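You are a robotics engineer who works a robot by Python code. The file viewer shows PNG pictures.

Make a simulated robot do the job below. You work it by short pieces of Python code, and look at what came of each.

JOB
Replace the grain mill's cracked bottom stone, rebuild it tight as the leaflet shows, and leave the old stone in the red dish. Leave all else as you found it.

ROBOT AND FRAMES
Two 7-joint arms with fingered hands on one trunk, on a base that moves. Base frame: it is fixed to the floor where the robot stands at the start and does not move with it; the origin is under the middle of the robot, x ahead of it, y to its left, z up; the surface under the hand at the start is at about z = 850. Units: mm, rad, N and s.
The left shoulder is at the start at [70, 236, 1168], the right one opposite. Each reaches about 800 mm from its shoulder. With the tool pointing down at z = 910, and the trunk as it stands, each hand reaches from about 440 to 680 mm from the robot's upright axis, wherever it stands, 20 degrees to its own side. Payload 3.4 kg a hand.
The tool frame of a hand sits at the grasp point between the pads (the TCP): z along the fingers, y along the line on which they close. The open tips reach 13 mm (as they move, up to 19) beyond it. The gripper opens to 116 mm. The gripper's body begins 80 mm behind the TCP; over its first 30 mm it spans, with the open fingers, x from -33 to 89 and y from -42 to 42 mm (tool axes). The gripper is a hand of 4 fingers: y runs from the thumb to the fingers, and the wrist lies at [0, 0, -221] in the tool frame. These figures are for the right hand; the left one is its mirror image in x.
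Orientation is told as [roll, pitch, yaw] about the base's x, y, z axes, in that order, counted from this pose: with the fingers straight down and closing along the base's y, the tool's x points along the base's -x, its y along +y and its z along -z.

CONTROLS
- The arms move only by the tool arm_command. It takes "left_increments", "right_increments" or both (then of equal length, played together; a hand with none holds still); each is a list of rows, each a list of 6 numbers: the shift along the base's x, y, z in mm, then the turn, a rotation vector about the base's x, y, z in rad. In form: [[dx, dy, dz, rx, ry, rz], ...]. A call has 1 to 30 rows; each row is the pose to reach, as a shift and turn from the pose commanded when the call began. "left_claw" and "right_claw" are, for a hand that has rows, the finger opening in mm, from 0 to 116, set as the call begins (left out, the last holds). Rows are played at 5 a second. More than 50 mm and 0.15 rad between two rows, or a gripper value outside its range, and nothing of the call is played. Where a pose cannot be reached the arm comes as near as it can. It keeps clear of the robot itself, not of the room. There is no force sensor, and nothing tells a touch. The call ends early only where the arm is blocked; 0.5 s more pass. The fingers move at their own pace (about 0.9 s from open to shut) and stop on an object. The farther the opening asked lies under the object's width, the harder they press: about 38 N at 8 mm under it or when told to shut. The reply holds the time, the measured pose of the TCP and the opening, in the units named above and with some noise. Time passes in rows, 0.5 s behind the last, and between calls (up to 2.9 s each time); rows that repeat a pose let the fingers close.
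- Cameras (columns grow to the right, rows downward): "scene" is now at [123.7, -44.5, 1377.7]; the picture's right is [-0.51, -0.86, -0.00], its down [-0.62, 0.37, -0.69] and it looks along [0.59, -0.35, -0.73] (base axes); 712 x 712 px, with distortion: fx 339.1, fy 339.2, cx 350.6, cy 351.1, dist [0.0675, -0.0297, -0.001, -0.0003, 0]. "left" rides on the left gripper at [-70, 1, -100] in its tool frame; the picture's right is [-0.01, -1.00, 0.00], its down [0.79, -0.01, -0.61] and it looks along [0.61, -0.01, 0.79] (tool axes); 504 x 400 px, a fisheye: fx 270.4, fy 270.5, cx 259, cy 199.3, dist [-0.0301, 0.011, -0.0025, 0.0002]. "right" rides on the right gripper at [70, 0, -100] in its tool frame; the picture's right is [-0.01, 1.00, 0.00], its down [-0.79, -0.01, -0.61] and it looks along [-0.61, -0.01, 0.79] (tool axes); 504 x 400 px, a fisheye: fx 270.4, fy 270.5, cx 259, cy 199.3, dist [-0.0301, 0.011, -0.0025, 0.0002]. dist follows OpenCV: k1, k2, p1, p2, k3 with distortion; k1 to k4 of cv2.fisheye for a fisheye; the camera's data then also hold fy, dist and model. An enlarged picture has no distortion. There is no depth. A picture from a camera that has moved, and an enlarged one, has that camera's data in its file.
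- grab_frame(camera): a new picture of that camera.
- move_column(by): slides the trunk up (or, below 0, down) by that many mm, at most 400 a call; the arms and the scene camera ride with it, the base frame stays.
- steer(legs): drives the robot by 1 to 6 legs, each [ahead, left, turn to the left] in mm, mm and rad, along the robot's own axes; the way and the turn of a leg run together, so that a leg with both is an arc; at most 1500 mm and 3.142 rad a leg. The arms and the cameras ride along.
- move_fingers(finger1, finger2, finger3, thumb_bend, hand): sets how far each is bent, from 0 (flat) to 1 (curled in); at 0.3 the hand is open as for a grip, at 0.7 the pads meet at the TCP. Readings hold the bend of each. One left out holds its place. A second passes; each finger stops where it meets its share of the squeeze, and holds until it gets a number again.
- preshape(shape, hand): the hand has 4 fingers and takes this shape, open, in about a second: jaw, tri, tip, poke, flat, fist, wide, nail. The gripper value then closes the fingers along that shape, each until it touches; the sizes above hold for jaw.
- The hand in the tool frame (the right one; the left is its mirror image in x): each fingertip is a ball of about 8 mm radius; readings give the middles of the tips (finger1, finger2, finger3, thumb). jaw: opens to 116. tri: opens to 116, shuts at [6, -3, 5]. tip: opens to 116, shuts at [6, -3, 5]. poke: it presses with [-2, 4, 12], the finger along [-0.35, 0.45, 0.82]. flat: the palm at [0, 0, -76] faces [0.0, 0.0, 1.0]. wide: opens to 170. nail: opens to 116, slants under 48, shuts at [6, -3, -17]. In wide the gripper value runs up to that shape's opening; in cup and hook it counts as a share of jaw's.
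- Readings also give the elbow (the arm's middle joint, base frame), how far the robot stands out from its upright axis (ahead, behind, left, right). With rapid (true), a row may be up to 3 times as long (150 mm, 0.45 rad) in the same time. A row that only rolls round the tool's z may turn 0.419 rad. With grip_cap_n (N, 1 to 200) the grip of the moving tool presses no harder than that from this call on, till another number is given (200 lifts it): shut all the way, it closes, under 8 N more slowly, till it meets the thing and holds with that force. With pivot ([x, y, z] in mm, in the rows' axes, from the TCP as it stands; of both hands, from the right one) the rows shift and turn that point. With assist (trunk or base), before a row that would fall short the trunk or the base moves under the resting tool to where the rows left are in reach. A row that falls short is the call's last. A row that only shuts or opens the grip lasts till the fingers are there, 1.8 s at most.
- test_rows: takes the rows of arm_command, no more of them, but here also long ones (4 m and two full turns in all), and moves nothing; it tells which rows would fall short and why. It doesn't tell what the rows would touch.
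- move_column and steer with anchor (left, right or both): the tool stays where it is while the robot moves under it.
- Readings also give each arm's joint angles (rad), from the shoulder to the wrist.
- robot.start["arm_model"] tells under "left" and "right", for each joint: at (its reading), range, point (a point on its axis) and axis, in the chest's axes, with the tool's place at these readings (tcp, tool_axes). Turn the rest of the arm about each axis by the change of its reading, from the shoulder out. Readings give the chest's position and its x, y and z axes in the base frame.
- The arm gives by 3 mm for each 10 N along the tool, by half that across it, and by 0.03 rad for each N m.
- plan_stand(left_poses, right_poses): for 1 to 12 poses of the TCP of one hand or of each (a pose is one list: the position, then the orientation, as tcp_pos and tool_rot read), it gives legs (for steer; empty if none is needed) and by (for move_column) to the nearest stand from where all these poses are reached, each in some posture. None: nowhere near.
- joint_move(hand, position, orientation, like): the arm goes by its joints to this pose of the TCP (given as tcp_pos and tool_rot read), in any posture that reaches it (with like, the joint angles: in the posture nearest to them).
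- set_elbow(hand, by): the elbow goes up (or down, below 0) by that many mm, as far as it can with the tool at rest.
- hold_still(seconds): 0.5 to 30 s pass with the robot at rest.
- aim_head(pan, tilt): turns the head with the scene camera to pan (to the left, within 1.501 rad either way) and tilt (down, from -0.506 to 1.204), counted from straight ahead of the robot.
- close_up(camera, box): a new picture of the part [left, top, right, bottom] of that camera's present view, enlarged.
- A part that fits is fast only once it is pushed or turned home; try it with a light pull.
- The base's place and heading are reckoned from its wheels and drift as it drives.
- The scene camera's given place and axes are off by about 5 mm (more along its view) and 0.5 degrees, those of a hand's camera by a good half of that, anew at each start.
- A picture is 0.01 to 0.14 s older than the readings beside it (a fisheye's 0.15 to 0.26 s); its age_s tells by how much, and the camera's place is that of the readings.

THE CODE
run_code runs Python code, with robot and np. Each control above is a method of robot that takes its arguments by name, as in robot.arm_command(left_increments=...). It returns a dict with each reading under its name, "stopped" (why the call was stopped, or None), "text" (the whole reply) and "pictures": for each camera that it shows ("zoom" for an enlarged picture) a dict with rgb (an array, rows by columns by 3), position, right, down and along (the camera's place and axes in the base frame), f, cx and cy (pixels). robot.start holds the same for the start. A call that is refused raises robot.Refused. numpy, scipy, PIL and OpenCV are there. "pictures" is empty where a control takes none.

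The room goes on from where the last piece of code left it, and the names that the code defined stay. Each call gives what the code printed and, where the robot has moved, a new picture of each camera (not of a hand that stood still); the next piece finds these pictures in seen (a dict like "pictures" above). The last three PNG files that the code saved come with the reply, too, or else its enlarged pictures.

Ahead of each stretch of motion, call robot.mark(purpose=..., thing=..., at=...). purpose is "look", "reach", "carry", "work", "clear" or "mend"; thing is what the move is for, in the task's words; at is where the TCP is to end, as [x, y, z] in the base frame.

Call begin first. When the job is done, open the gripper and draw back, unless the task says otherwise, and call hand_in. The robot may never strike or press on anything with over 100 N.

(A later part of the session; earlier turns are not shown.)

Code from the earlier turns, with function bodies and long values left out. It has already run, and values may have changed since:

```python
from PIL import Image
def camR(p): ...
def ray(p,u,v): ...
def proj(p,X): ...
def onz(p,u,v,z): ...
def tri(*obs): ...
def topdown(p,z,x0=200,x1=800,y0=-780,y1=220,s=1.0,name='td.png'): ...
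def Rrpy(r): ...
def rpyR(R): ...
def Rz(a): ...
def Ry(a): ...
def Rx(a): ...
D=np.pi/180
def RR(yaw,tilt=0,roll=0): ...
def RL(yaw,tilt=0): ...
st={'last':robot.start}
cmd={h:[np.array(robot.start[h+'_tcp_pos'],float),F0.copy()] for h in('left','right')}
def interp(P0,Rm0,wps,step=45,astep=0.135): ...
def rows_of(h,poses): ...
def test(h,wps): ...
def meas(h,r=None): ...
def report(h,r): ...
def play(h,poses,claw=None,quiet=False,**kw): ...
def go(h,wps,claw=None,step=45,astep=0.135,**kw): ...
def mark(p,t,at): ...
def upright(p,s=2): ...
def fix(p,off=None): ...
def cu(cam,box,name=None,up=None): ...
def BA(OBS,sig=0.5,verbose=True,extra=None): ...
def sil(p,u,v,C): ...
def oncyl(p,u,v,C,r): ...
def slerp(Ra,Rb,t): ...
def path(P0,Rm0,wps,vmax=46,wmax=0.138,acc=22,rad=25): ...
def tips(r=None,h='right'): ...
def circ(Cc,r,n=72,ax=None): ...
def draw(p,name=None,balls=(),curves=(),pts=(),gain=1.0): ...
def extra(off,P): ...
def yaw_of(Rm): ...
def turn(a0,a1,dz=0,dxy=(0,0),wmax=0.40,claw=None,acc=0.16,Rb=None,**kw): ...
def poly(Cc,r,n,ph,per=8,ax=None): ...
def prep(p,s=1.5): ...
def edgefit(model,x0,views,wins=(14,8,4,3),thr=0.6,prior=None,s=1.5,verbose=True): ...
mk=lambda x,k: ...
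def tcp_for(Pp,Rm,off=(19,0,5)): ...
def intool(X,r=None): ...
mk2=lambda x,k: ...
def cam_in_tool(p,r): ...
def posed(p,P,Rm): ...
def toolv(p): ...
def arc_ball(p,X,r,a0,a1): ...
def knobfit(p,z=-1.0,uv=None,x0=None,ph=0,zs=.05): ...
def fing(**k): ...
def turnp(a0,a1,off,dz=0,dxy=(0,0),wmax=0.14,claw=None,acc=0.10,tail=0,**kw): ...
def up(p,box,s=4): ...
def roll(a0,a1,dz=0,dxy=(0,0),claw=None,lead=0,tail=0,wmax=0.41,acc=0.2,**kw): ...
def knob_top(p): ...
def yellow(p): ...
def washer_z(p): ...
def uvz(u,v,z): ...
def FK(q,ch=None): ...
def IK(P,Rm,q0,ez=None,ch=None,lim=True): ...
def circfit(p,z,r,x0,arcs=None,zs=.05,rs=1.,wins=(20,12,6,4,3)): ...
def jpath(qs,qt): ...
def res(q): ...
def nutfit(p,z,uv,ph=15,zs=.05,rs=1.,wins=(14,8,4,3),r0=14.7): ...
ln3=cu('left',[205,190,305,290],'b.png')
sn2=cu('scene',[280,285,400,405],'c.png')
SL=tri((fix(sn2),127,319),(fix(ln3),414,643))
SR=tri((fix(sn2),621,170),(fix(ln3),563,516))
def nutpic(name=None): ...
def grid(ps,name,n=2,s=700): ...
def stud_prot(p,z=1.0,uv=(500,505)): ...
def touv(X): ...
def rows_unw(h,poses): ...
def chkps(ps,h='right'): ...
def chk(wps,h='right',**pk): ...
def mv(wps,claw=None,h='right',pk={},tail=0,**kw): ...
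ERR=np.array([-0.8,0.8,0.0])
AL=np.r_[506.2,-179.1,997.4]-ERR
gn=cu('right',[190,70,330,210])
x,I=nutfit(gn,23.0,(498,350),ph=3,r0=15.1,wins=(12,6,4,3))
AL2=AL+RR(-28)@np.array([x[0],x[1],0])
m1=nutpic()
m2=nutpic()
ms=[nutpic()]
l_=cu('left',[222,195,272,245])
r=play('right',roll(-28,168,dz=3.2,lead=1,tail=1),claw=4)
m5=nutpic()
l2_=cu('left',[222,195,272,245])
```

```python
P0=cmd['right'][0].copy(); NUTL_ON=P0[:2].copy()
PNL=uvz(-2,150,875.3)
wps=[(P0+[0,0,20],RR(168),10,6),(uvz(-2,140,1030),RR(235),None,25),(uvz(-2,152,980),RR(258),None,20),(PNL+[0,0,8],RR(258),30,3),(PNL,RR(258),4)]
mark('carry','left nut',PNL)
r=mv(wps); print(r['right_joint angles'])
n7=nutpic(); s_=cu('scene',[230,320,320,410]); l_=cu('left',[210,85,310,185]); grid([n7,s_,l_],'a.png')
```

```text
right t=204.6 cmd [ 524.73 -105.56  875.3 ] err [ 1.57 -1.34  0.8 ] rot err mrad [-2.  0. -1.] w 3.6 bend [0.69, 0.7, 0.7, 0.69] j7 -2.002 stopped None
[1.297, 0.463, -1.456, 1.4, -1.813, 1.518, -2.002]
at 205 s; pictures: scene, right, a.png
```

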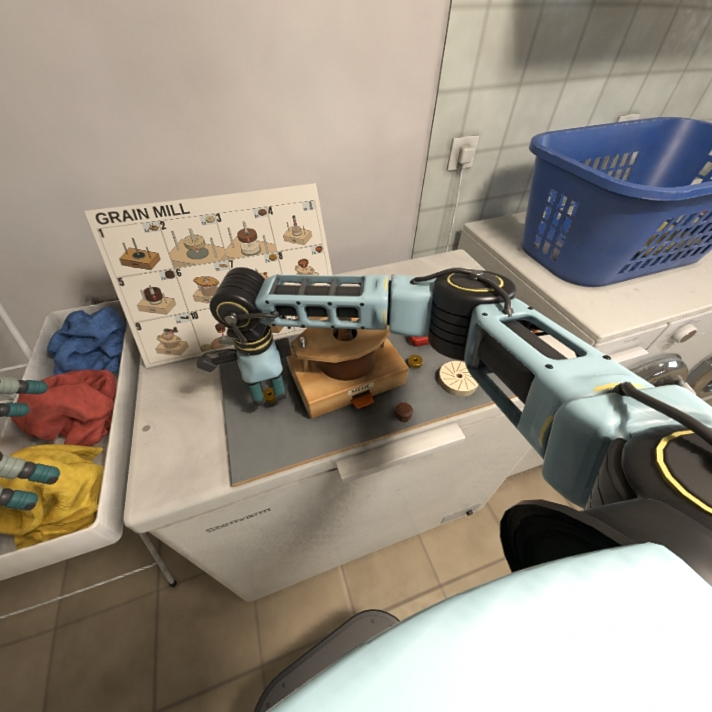

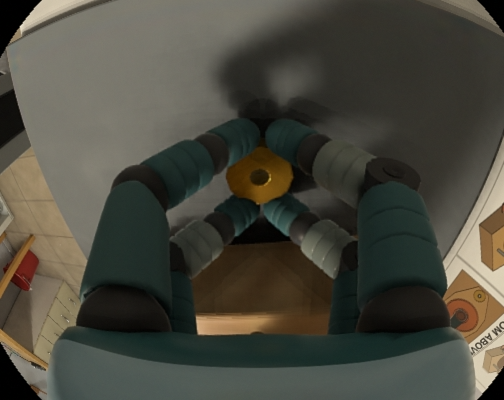

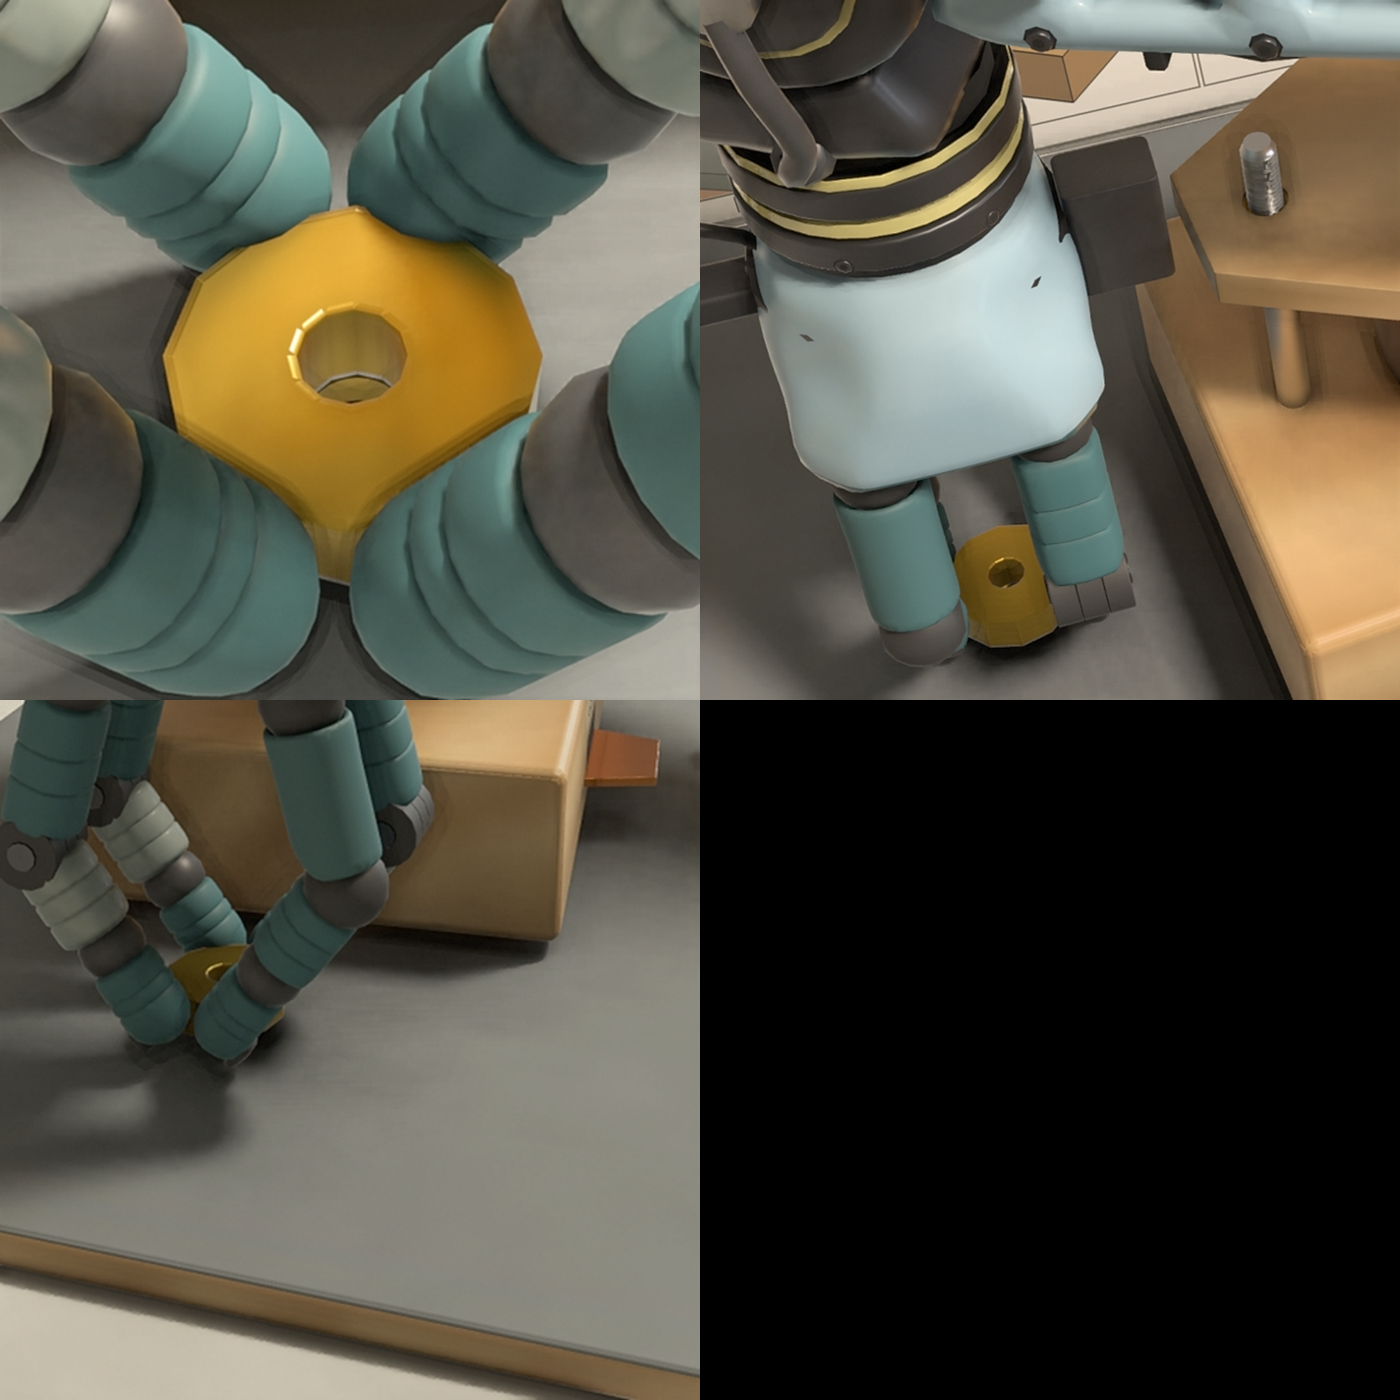

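```python
P_,R_=meas('right'); q=fix(s_)
def on_tool_plane(q,u,v,axis,val,P_,R_):
    o,d=ray(q,u,v); o=(o-P_)@R_; d=d@R_; return o+d*(val-o[axis])/d[axis]
k=712/700
for n,uv in [('blk top inner',(1055,190)),('blk top outer',(1160,178)),('blk bottom outer',(1175,272)),('blk bottom inner',(1088,293)),('blk far top outer',(1147,138))]:
    print(n,[np.round(on_tool_plane(q,(uv[0]-700)*k,uv[1]*k,1,y,P_,R_),1) for y in ((-11,-14) if 'far' not in n else (11,14))])
print(intool([*uvz(-18,92,981)]))
l_=cu('left',[190,110,330,250],'a.png')
print(st['last']['right_elbow'])
```

```text
blk top inner [array([ -31.8,  -11. , -130.7]), array([ -31.7,  -14. , -133.6])]
blk top outer [array([ -53.2,  -11. , -127.1]), array([ -53. ,  -14. , -130.1])]
blk bottom outer [array([-52.7, -11. , -98.2]), array([ -52.5,  -14. , -101.4])]
blk bottom inner [array([-33.8, -11. , -98.3]), array([ -33.7,  -14. , -101.5])]
blk far top outer [array([ -53.9,   11. , -118. ]), array([ -54.2,   14. , -115.1])]
[ -57.24  -17.77 -104.79]
[319.5, -334.2, 1122.0]
at 205 s; pictures: a.png
```

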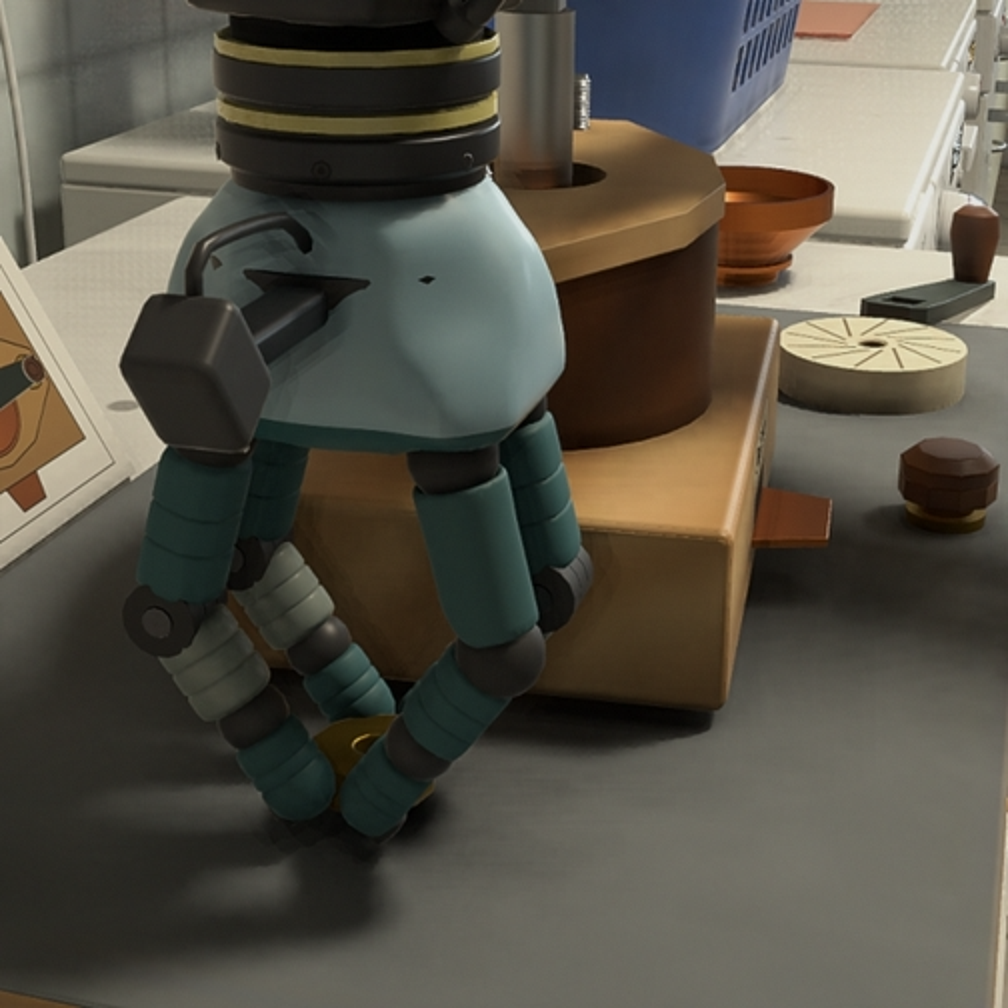

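```python
print('palm',sil(ln3,580,162,[495.7,-342.3]),'TCP z ~999.6')
q=fix(sn2); C2=(SL[0]+SR[0])/2; hd=np.arctan2(*(SL[0]-SR[0])[:2]); print(C2,np.degrees(hd))
mu=np.array([np.cos(hd),-np.sin(hd)]); mvv=np.array([np.sin(hd),np.cos(hd)])
for uv in [(326,442),(467,417),(580,355),(690,235),(98,425),(62,345),(202,216),(322,171),(447,152)]:
    X=onz(q,*uv,981.5); d=X[:2]-C2[:2]; print(uv,round(d@mu,1),round(d@mvv,1))
```

```text
palm (12.3, 1077.4) TCP z ~999.6
[ 496.25 -256.3   999.64] 7.303498507346626
(326, 442) -49.1 38.6
(467, 417) -56.2 -0.9
(580, 355) -47.4 -40.7
(690, 235) -15.5 -94.5
(98, 425) -17.8 94.2
(62, 345) 16.1 94.2
(202, 216) 52.1 38.6
(322, 171) 56.9 -3.0
(447, 152) 49.5 -42.7
at 205 s; pictures: none, as the robot has not moved
```

```python
P0=cmd['right'][0].copy()
mark('clear','left nut',P0+[0,0,100])
r=play('right',[(P0-[0,0,.6],RR(258))],claw=32); NUTL_DOWN=(cmd['right'][0].copy(),258)
n8=nutpic(); print(stud_prot(n8)[0])
MC=np.array([496.5,-256.3]); HD=-7.3
PP=np.r_[MC,983.0]-ERR
mark('reach','plate',PP)
wps=[(P0+[1,4,30],RR(258),20,10),(np.r_[P0[:2]+[1,6],1070],RR(260),None,40),(PP+[0,15,95],RR(270+HD),None,20),(PP+[0,0,70],RR(270+HD),14)]
r=mv(wps,tail=1); print(r['right_joint angles'])
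gp=cu('right',[110,0,410,300]); draw(toolv(gp),'a.png',gain=1.2); l_=cu('left',[205,190,305,290],'b.png')
```

```text
right t=205.6 cmd [ 524.73 -105.56  874.7 ] err [ 1.87 -1.14 -0.8 ] rot err mrad [-2.  0. -1.] w 31.3 bend [0.59, 0.59, 0.59, 0.6] j7 -2.002 stopped None
[-1.01 -1.3  15.59  0.94]
right t=208.3 cmd [ 497.3 -257.1 1053. ] err [ 1.2 -1.6  1.6] rot err mrad [-1. -3. -3.] w 31.2 bend [0.59, 0.59, 0.59, 0.59] j7 -2.269 stopped None
[1.62, 0.925, -1.381, 1.66, -1.524, 1.794, -2.269]
at 208 s; pictures: scene, right, a.png, b.png
```

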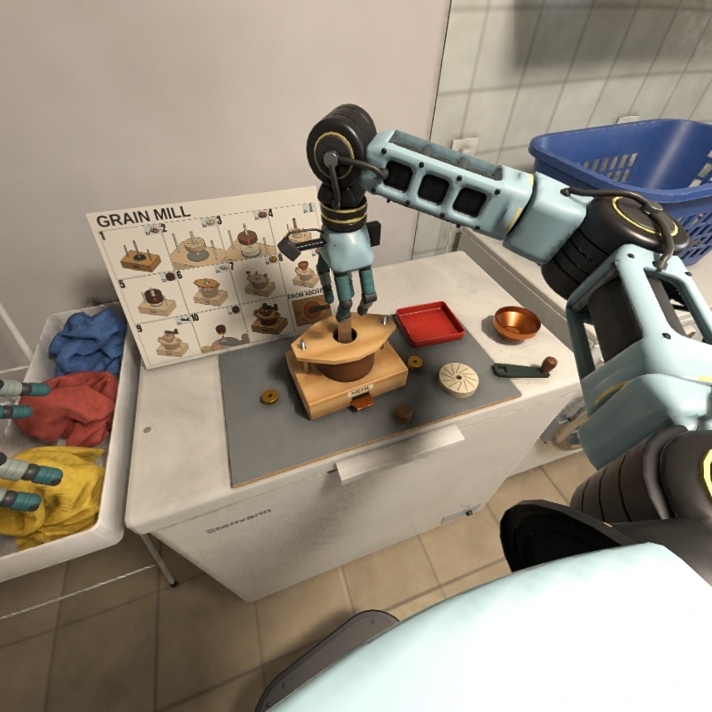

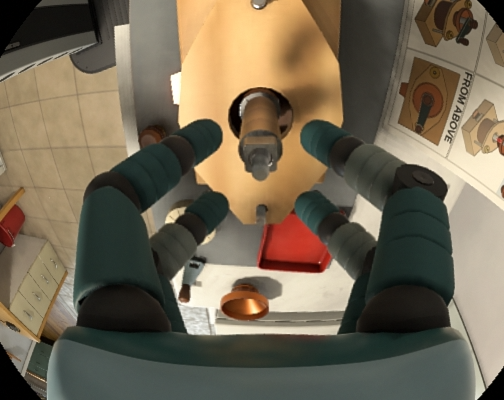

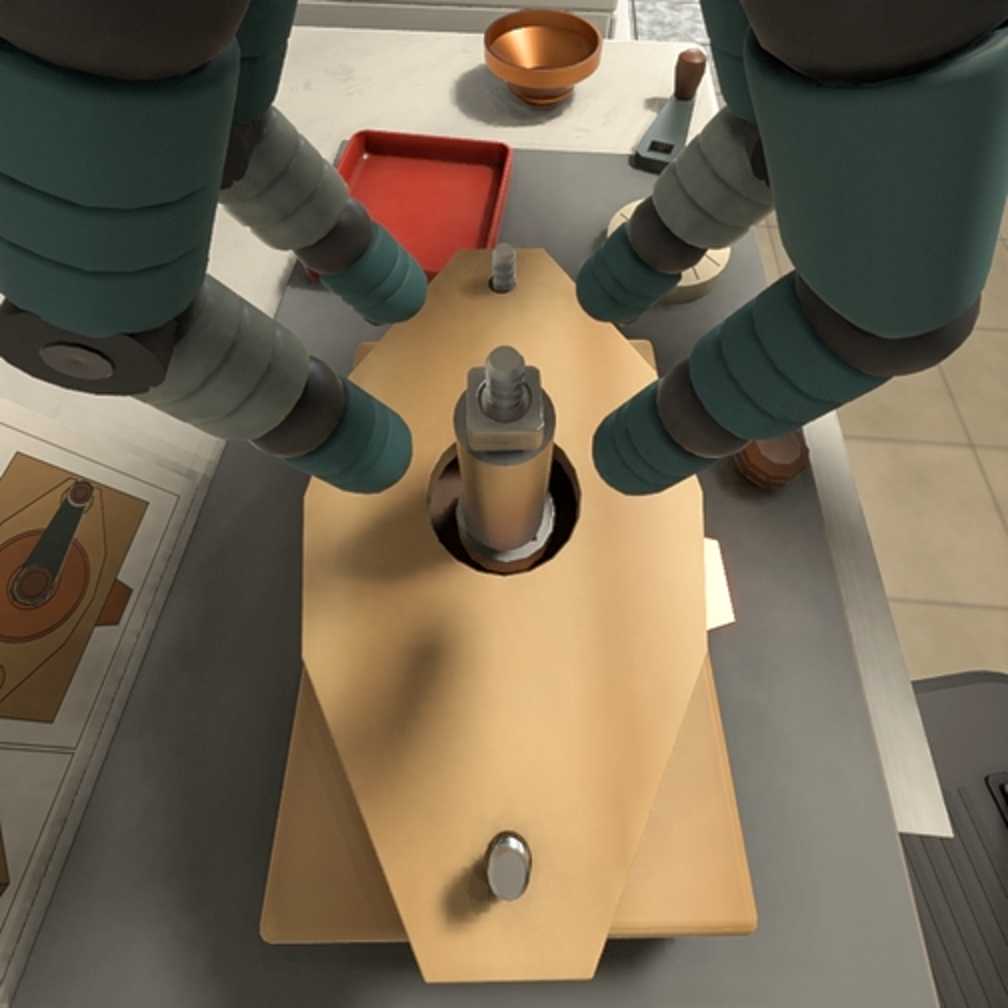

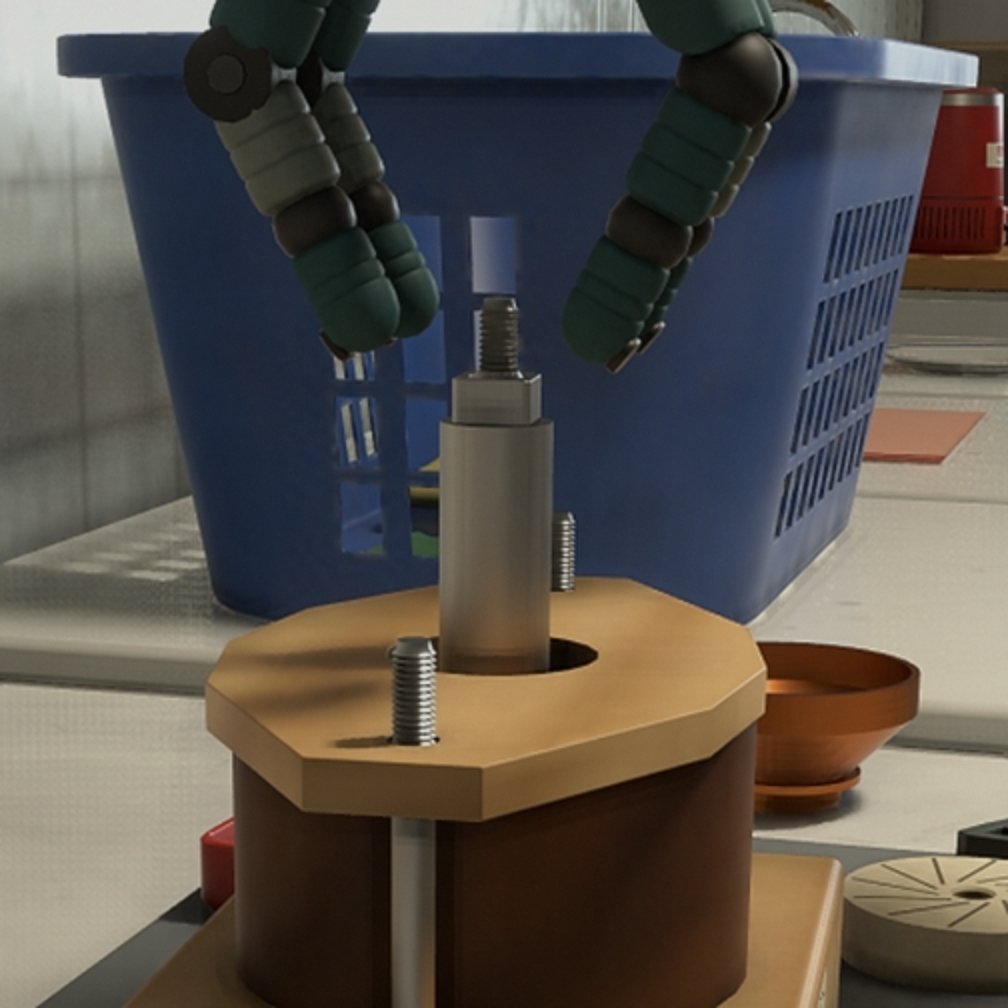

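```python
def plate_curves(x,z,shape=(56.5,49,40,16,94)):
    a,b,c,d,e=shape
    V=np.array([(0,a),(c,b),(e,d),(e,-d),(c,-b),(0,-a),(-c,-b),(-e,-d),(-e,d),(-c,b),(0,a)],float)
    R2=np.array([[np.cos(x[2]*D),-np.sin(x[2]*D)],[np.sin(x[2]*D),np.cos(x[2]*D)]]); V=V@R2.T+x[:2]
    return [np.c_[V[i]+(V[i+1]-V[i])*np.linspace(.08,.92,10)[:,None],np.full(10,z)] for i in range(10)]
tv=toolv(gp); zt=1053.8-981.5
m=lambda x,k:plate_curves(x,zt,x[3:8])+[circ([x[0],x[1],zt],x[8],36)]
xp=edgefit(m,[0,0,0,56.5,49,40,16,94,21.5],[tv],prior=[5,5,3,2,2,2,2,2,2],wins=(14,8,4,3)); PSH=xp[3:8]
draw(tv,'a.png',curves=m(xp,0))
q=fix(tv); print('spindle',onz(q,505,362,0.3),'studL',onz(q,508,872,1053.8-1000),'studR',onz(q,504,248,1053.8-1000))
sd=cu('scene',[385,285,485,385],'b.png')
```

```text
fit [ 2.51 -0.59 -0.41 57.04 49.97 39.91 15.92 95.05 21.78] n [122] inl 0.9
spindle [ 3.3  -0.67  0.3 ] studL [80.46 -1.24 53.8 ] studR [-75.51  -0.79  53.8 ]
at 208 s; pictures: a.png, b.png
```

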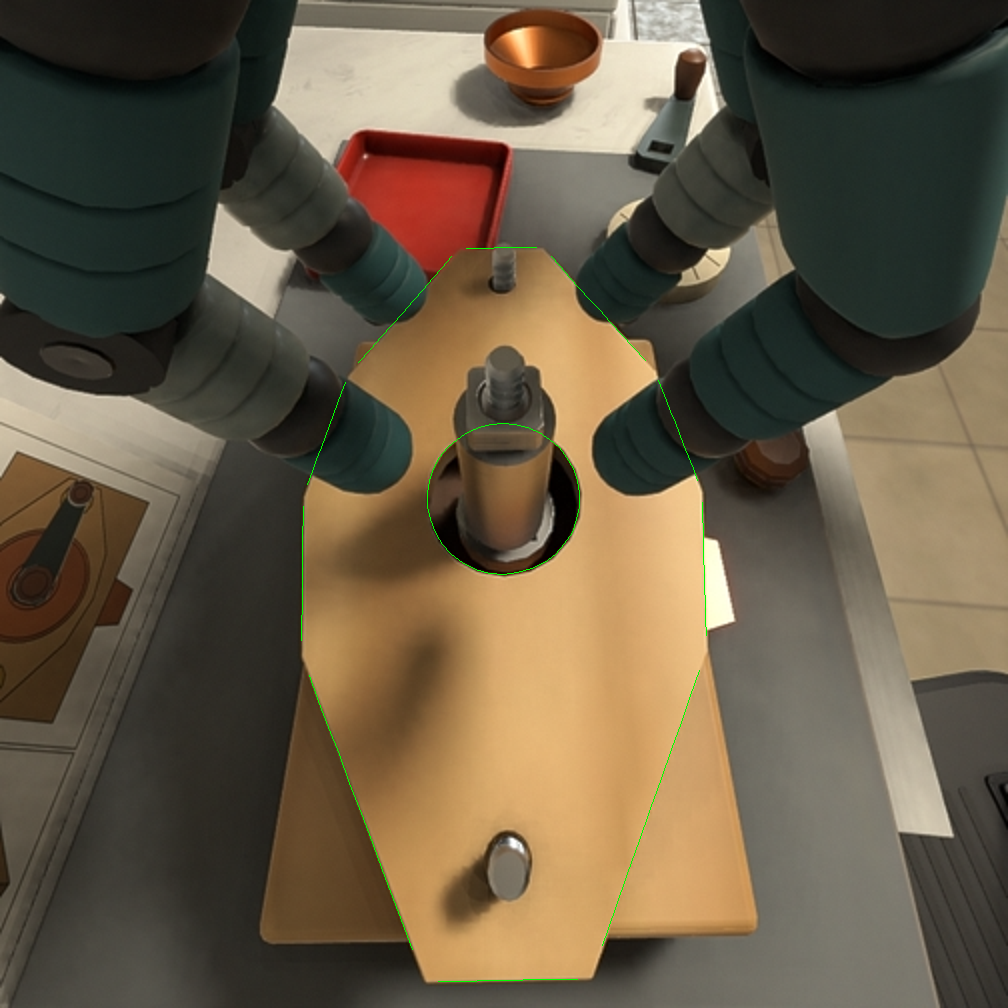

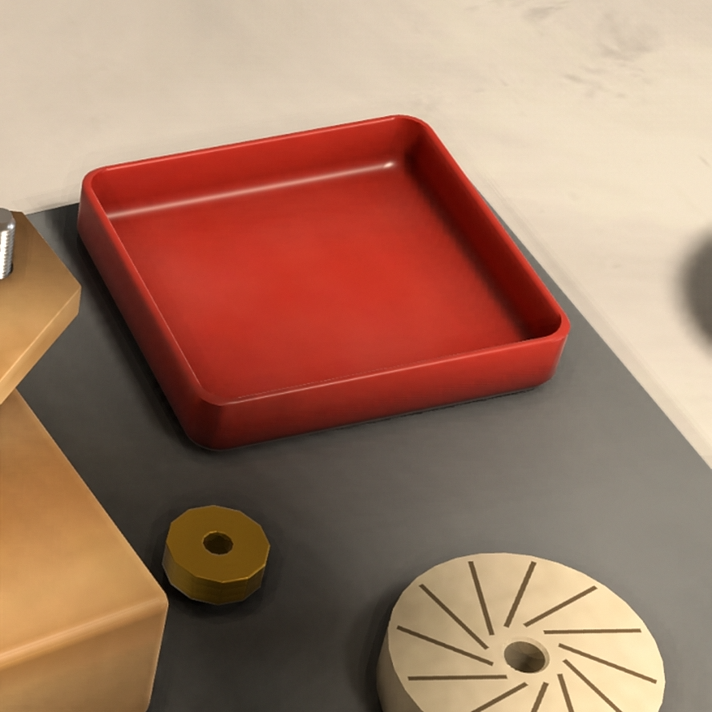

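```python
q=fix(sd); print([np.round(touv(onz(q,*uv,879)),1) for uv in [(80,168),(415,113),(574,322),(205,408)]], touv(onz(q,217,541,874)))
YP=270+HD+0.4
PP2=PP+RR(YP)@np.array([2.6,-0.6,0]); PP2[2]=982.6
r=mv([(PP2+[0,0,45],RR(YP),10,10),(PP2+[0,0,10],RR(YP),16,3),(PP2,RR(YP),5)],claw=116,tail=1)
gp2=cu('right',[60,0,460,400]); l_=cu('left',[205,190,305,290],'b.png')
tv=toolv(gp2); m=lambda x,k:plate_curves(x,x[3],PSH)+[circ([x[0],x[1],x[3]],21.8,36)]
xp2=edgefit(m,[0,0,0,1.5],[tv],prior=[5,5,3,2],wins=(10,6,4,3)); draw(tv,'a.png',curves=m(xp2,0))
```

```text
[array([ 148.7, -179.3]), array([ 138.2, -300.2]), array([  30. , -295.1]), array([  33.5, -168.6])] [ -12.4  -150.56]
right t=210.0 cmd [ 497.02 -254.45  982.6 ] err [-1.12 -1.65  1.9 ] rot err mrad [-0. -3. -1.] w 115.7 bend [0.3, 0.3, 0.3, 0.3] j7 -2.269 stopped None
fit [0.44 1.5  0.09 0.87] n [117] inl 0.88
at 210 s; pictures: scene, right, b.png, a.png
```

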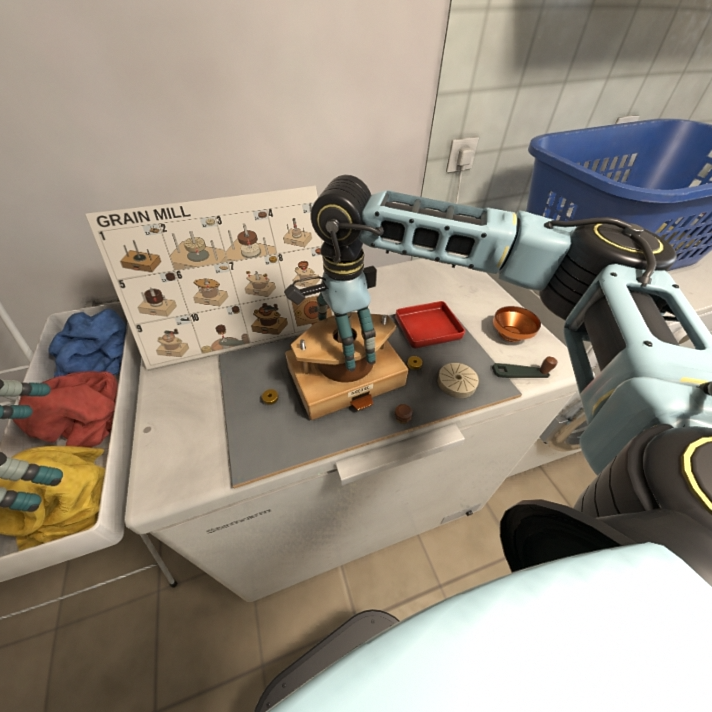

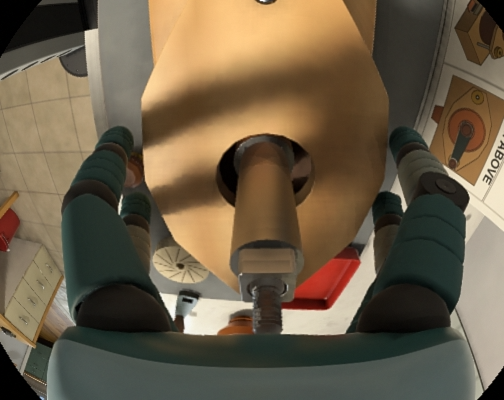

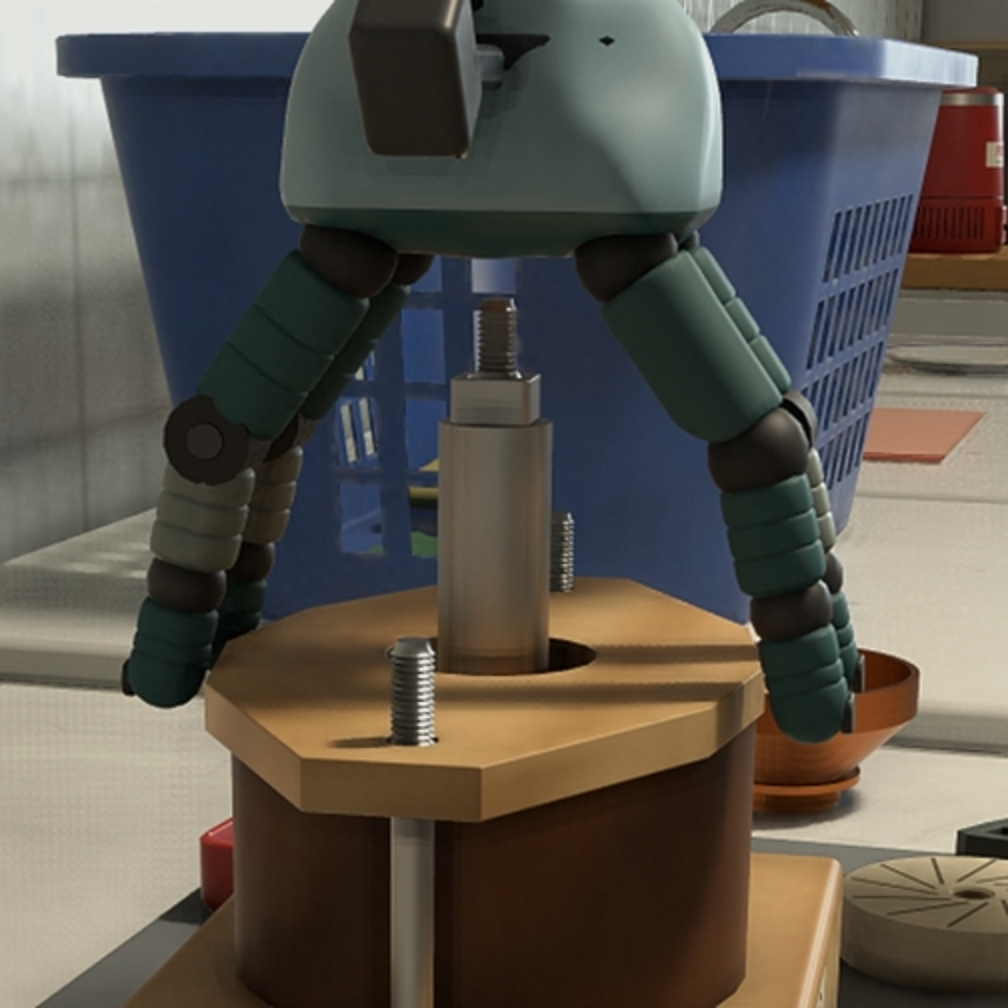

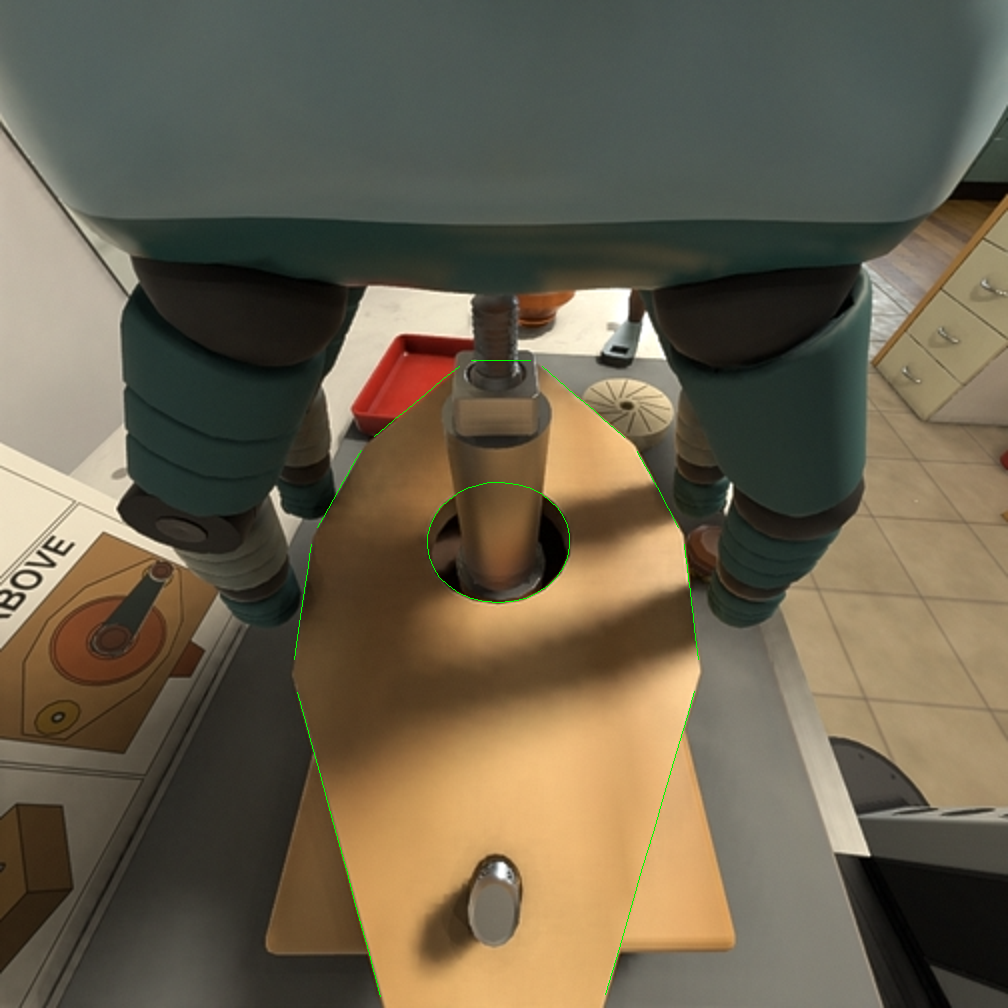

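```python
PP3=PP2+RR(YP)@np.array([0.3,1.3,0])
r=play('right',[(PP3,RR(YP)),(PP3,RR(YP))],claw=92,grip_cap_n=22); print(r['right_fingertips'],r['chest position'])
PLATE_ON=(PP3.copy(),YP)
def platefit(p,x0,zs=2):
    tv=toolv(p); m=lambda x,k:plate_curves(x,x[3],PSH)+[circ([x[0],x[1],x[3]],21.8,36)]
    x=edgefit(m,x0,[tv],prior=[5,5,3,zs],wins=(10,6,4,3)); return x,draw(tv,curves=m(x,0))
gp3=cu('right',[60,0,460,400]); xp3,I=platefit(gp3,[0,0,0,1])
PPL=uvz(-80,208,872.3)
mark('carry','plate',PPL)
r=mv([(PP3+[0,0,32],RR(YP),9,5),(PP3+[0,0,94],RR(YP),24)],tail=1); print(r['right_fingertips'])
gp4=cu('right',[60,0,460,400]); xp4,I=platefit(gp4,xp3); I.save('a.png'); l_=cu('left',[190,160,330,300],'b.png')
```

```text
right t=211.0 cmd [ 498.34 -254.31  982.6 ] err [-1.14 -1.29  0.2 ] rot err mrad [-1. -5. -1.] w 105.6 bend [0.35, 0.34, 0.35, 0.34] j7 -2.269 stopped None
[[18.8, 59.4, 4.7], [-18.8, 58.9, 6.3], [-19.6, -58.8, 6.5], [18.2, -57.6, 5.5]] [2.0, -0.6, 1192.1]
fit [ 0.86  0.02  0.34 -0.02] n [115] inl 0.79
right t=212.9 cmd [ 498.34 -254.31 1076.6 ] err [-0.14 -1.49  1.8 ] rot err mrad [ 1. -3. -1.] w 105.3 bend [0.35, 0.34, 0.35, 0.35] j7 -2.274 stopped None
[[18.8, 59.4, 4.7], [-18.8, 60.4, 6.1], [-19.6, -58.8, 6.5], [18.2, -57.6, 5.5]]
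fit [1.26 0.22 0.22 0.28] n [118] inl 0.68
at 213 s; pictures: scene, right, a.png, b.png
```

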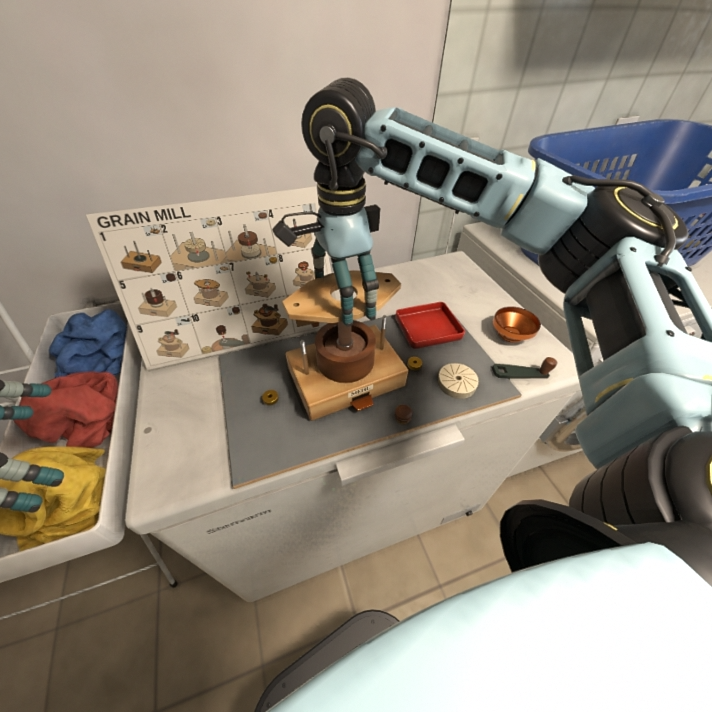

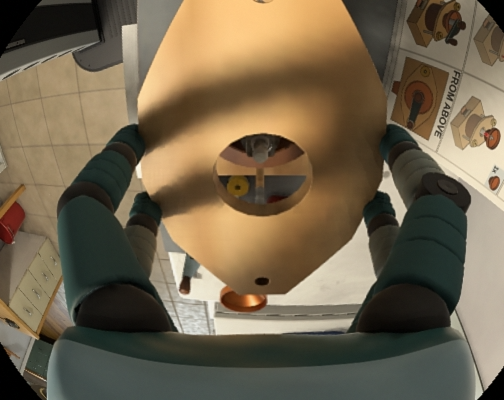

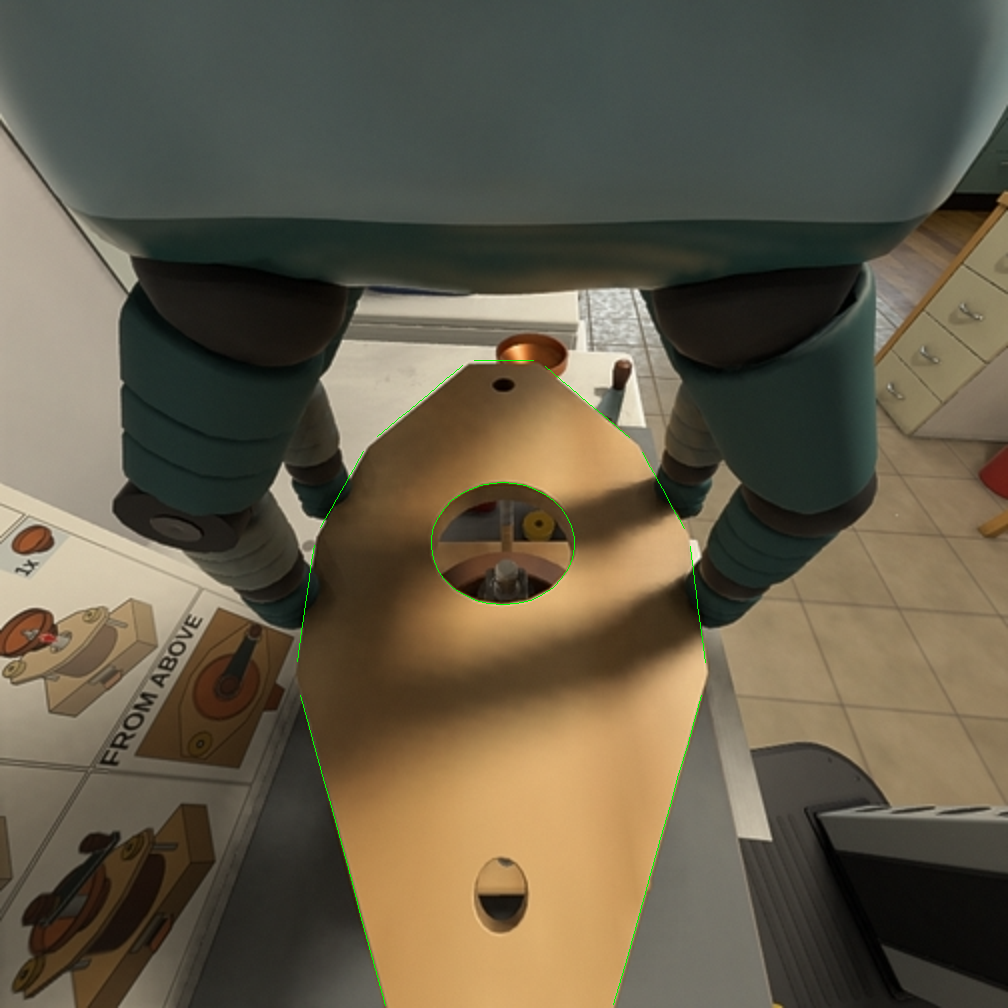

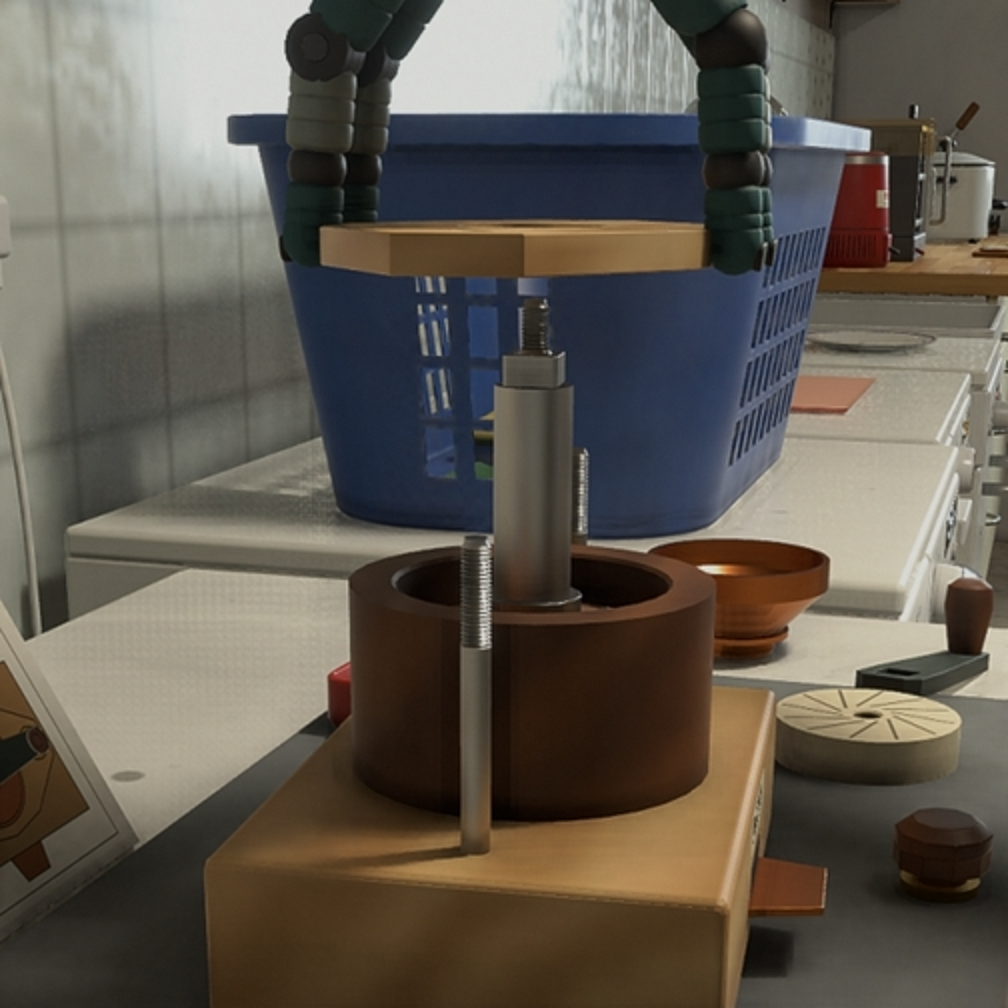

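```python
ps=robot.grab_frame(camera='scene')['pictures']['scene']
Image.fromarray(ps['rgb']).resize((1068,1068)).save('a.png')
pl=cu('left',[60,40,460,400],'b.png')
pr=robot.grab_frame(camera='right')['pictures']['right']
Image.fromarray(pr['rgb']).resize((1008,800)).save('c.png')
print(ps['position'],ps['along'])
```

```text
[ 124.9  -42.2 1403.7] [ 0.59 -0.35 -0.73]
at 213 s; pictures: a.png, b.png, c.png
```

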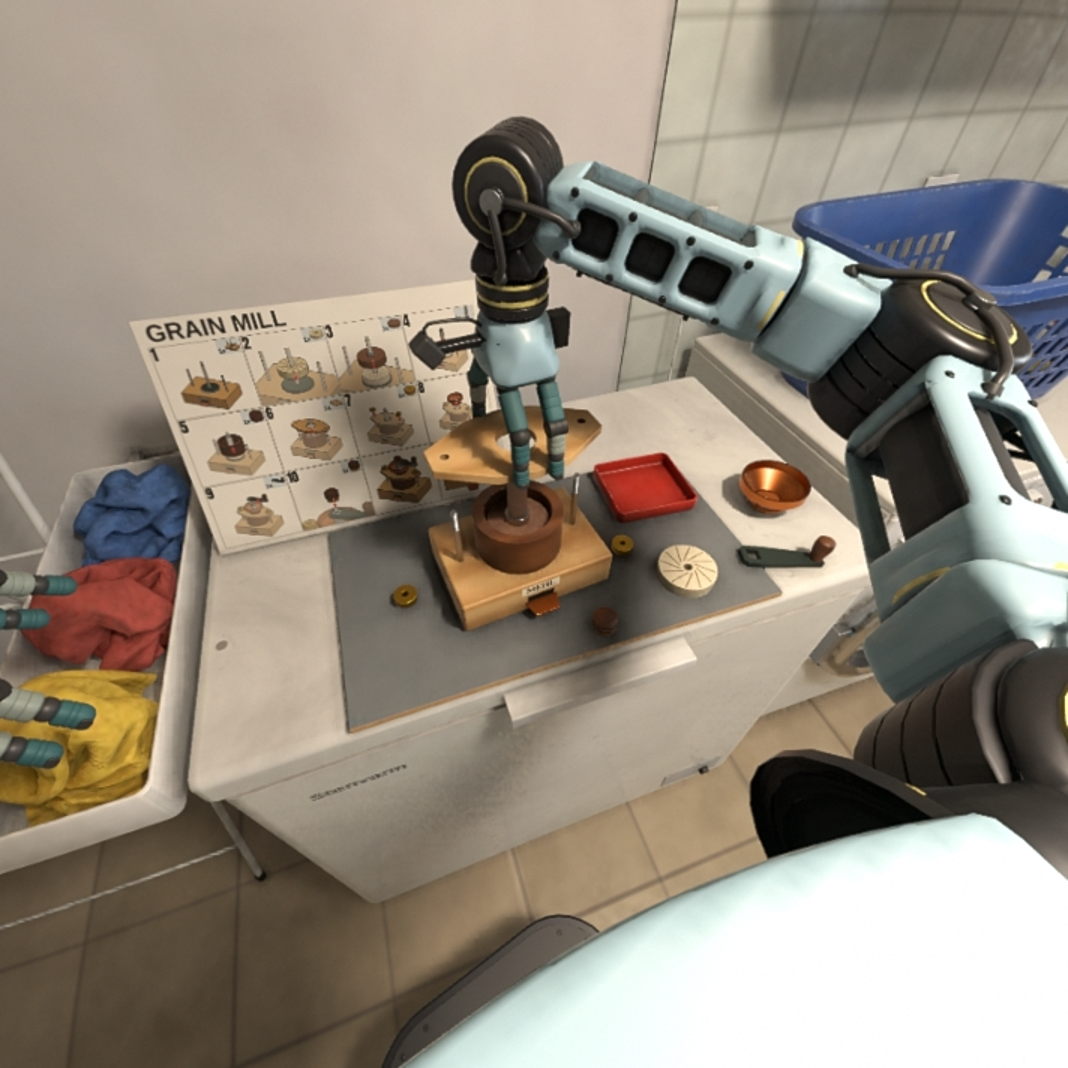

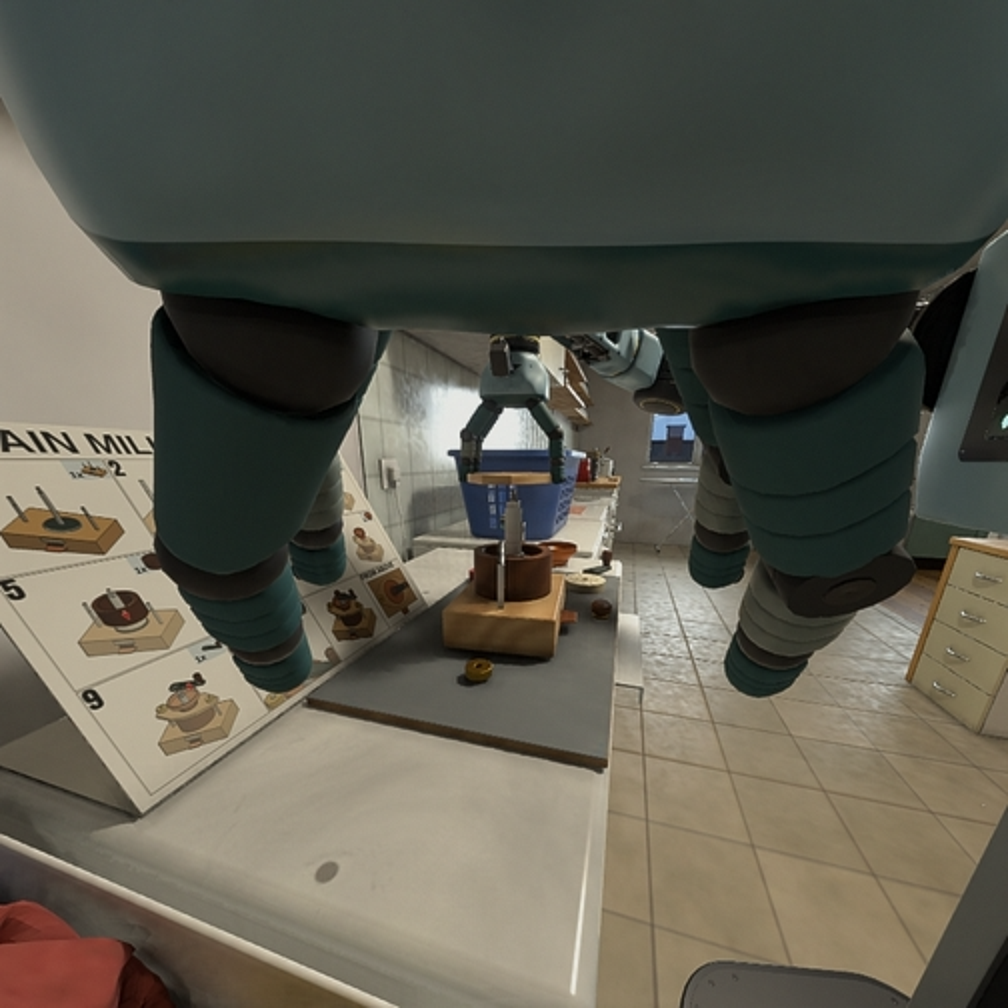

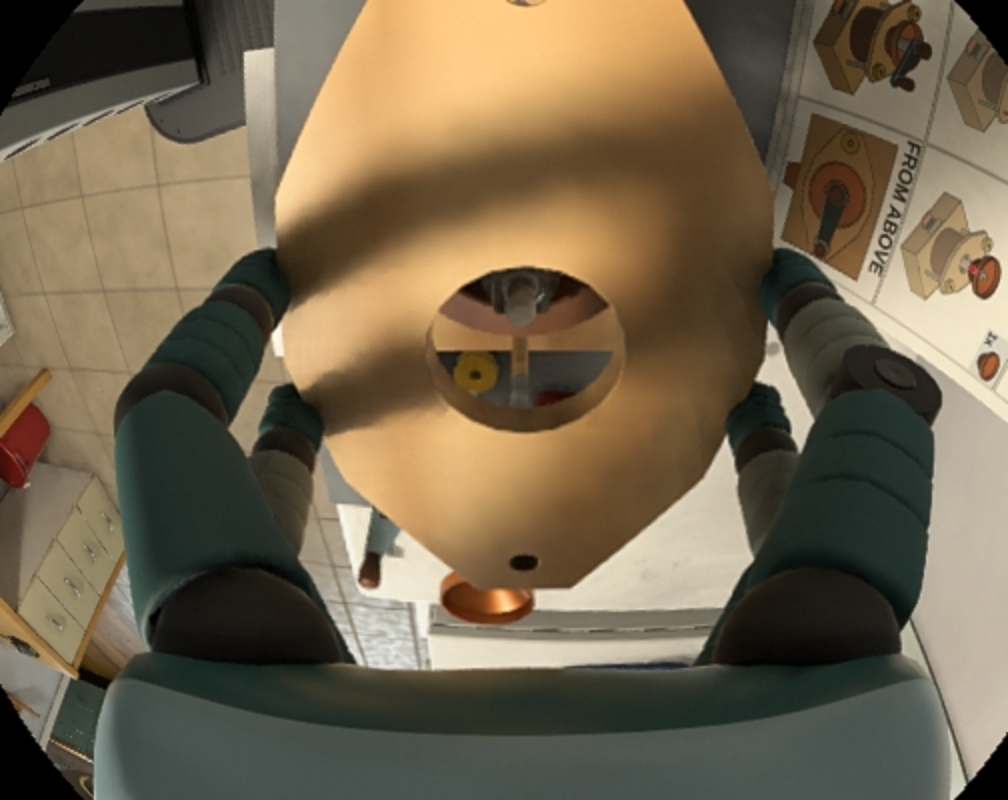

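```python
mark('carry','plate',PPL)
R=RR(258)
wps=[(uvz(-62,175,1074),RR(260),None,70),(uvz(-80,208,960),R,None,40),(uvz(-80,208,892),R),(uvz(-80,208,876),R,10)]
print(chk(wps))
r=mv(wps,tail=1)
print(r['right_elbow'] if 'right_elbow' in r else r.keys())
pl=cu('left',[200,230,380,400],'b.png')
ps=cu('scene',[170,340,340,510],'a.png')
```

```text
every row is in reach
right t=215.5 cmd [460.49 -32.61 876.  ] err [ 1.21  1.81 -0.3 ] rot err mrad [-2.  0.  3.] w 105.8 bend [0.35, 0.34, 0.35, 0.34] j7 -1.709 stopped None
[329.4, -304.4, 1137.2]
at 215 s; pictures: scene, right, b.png, a.png
```

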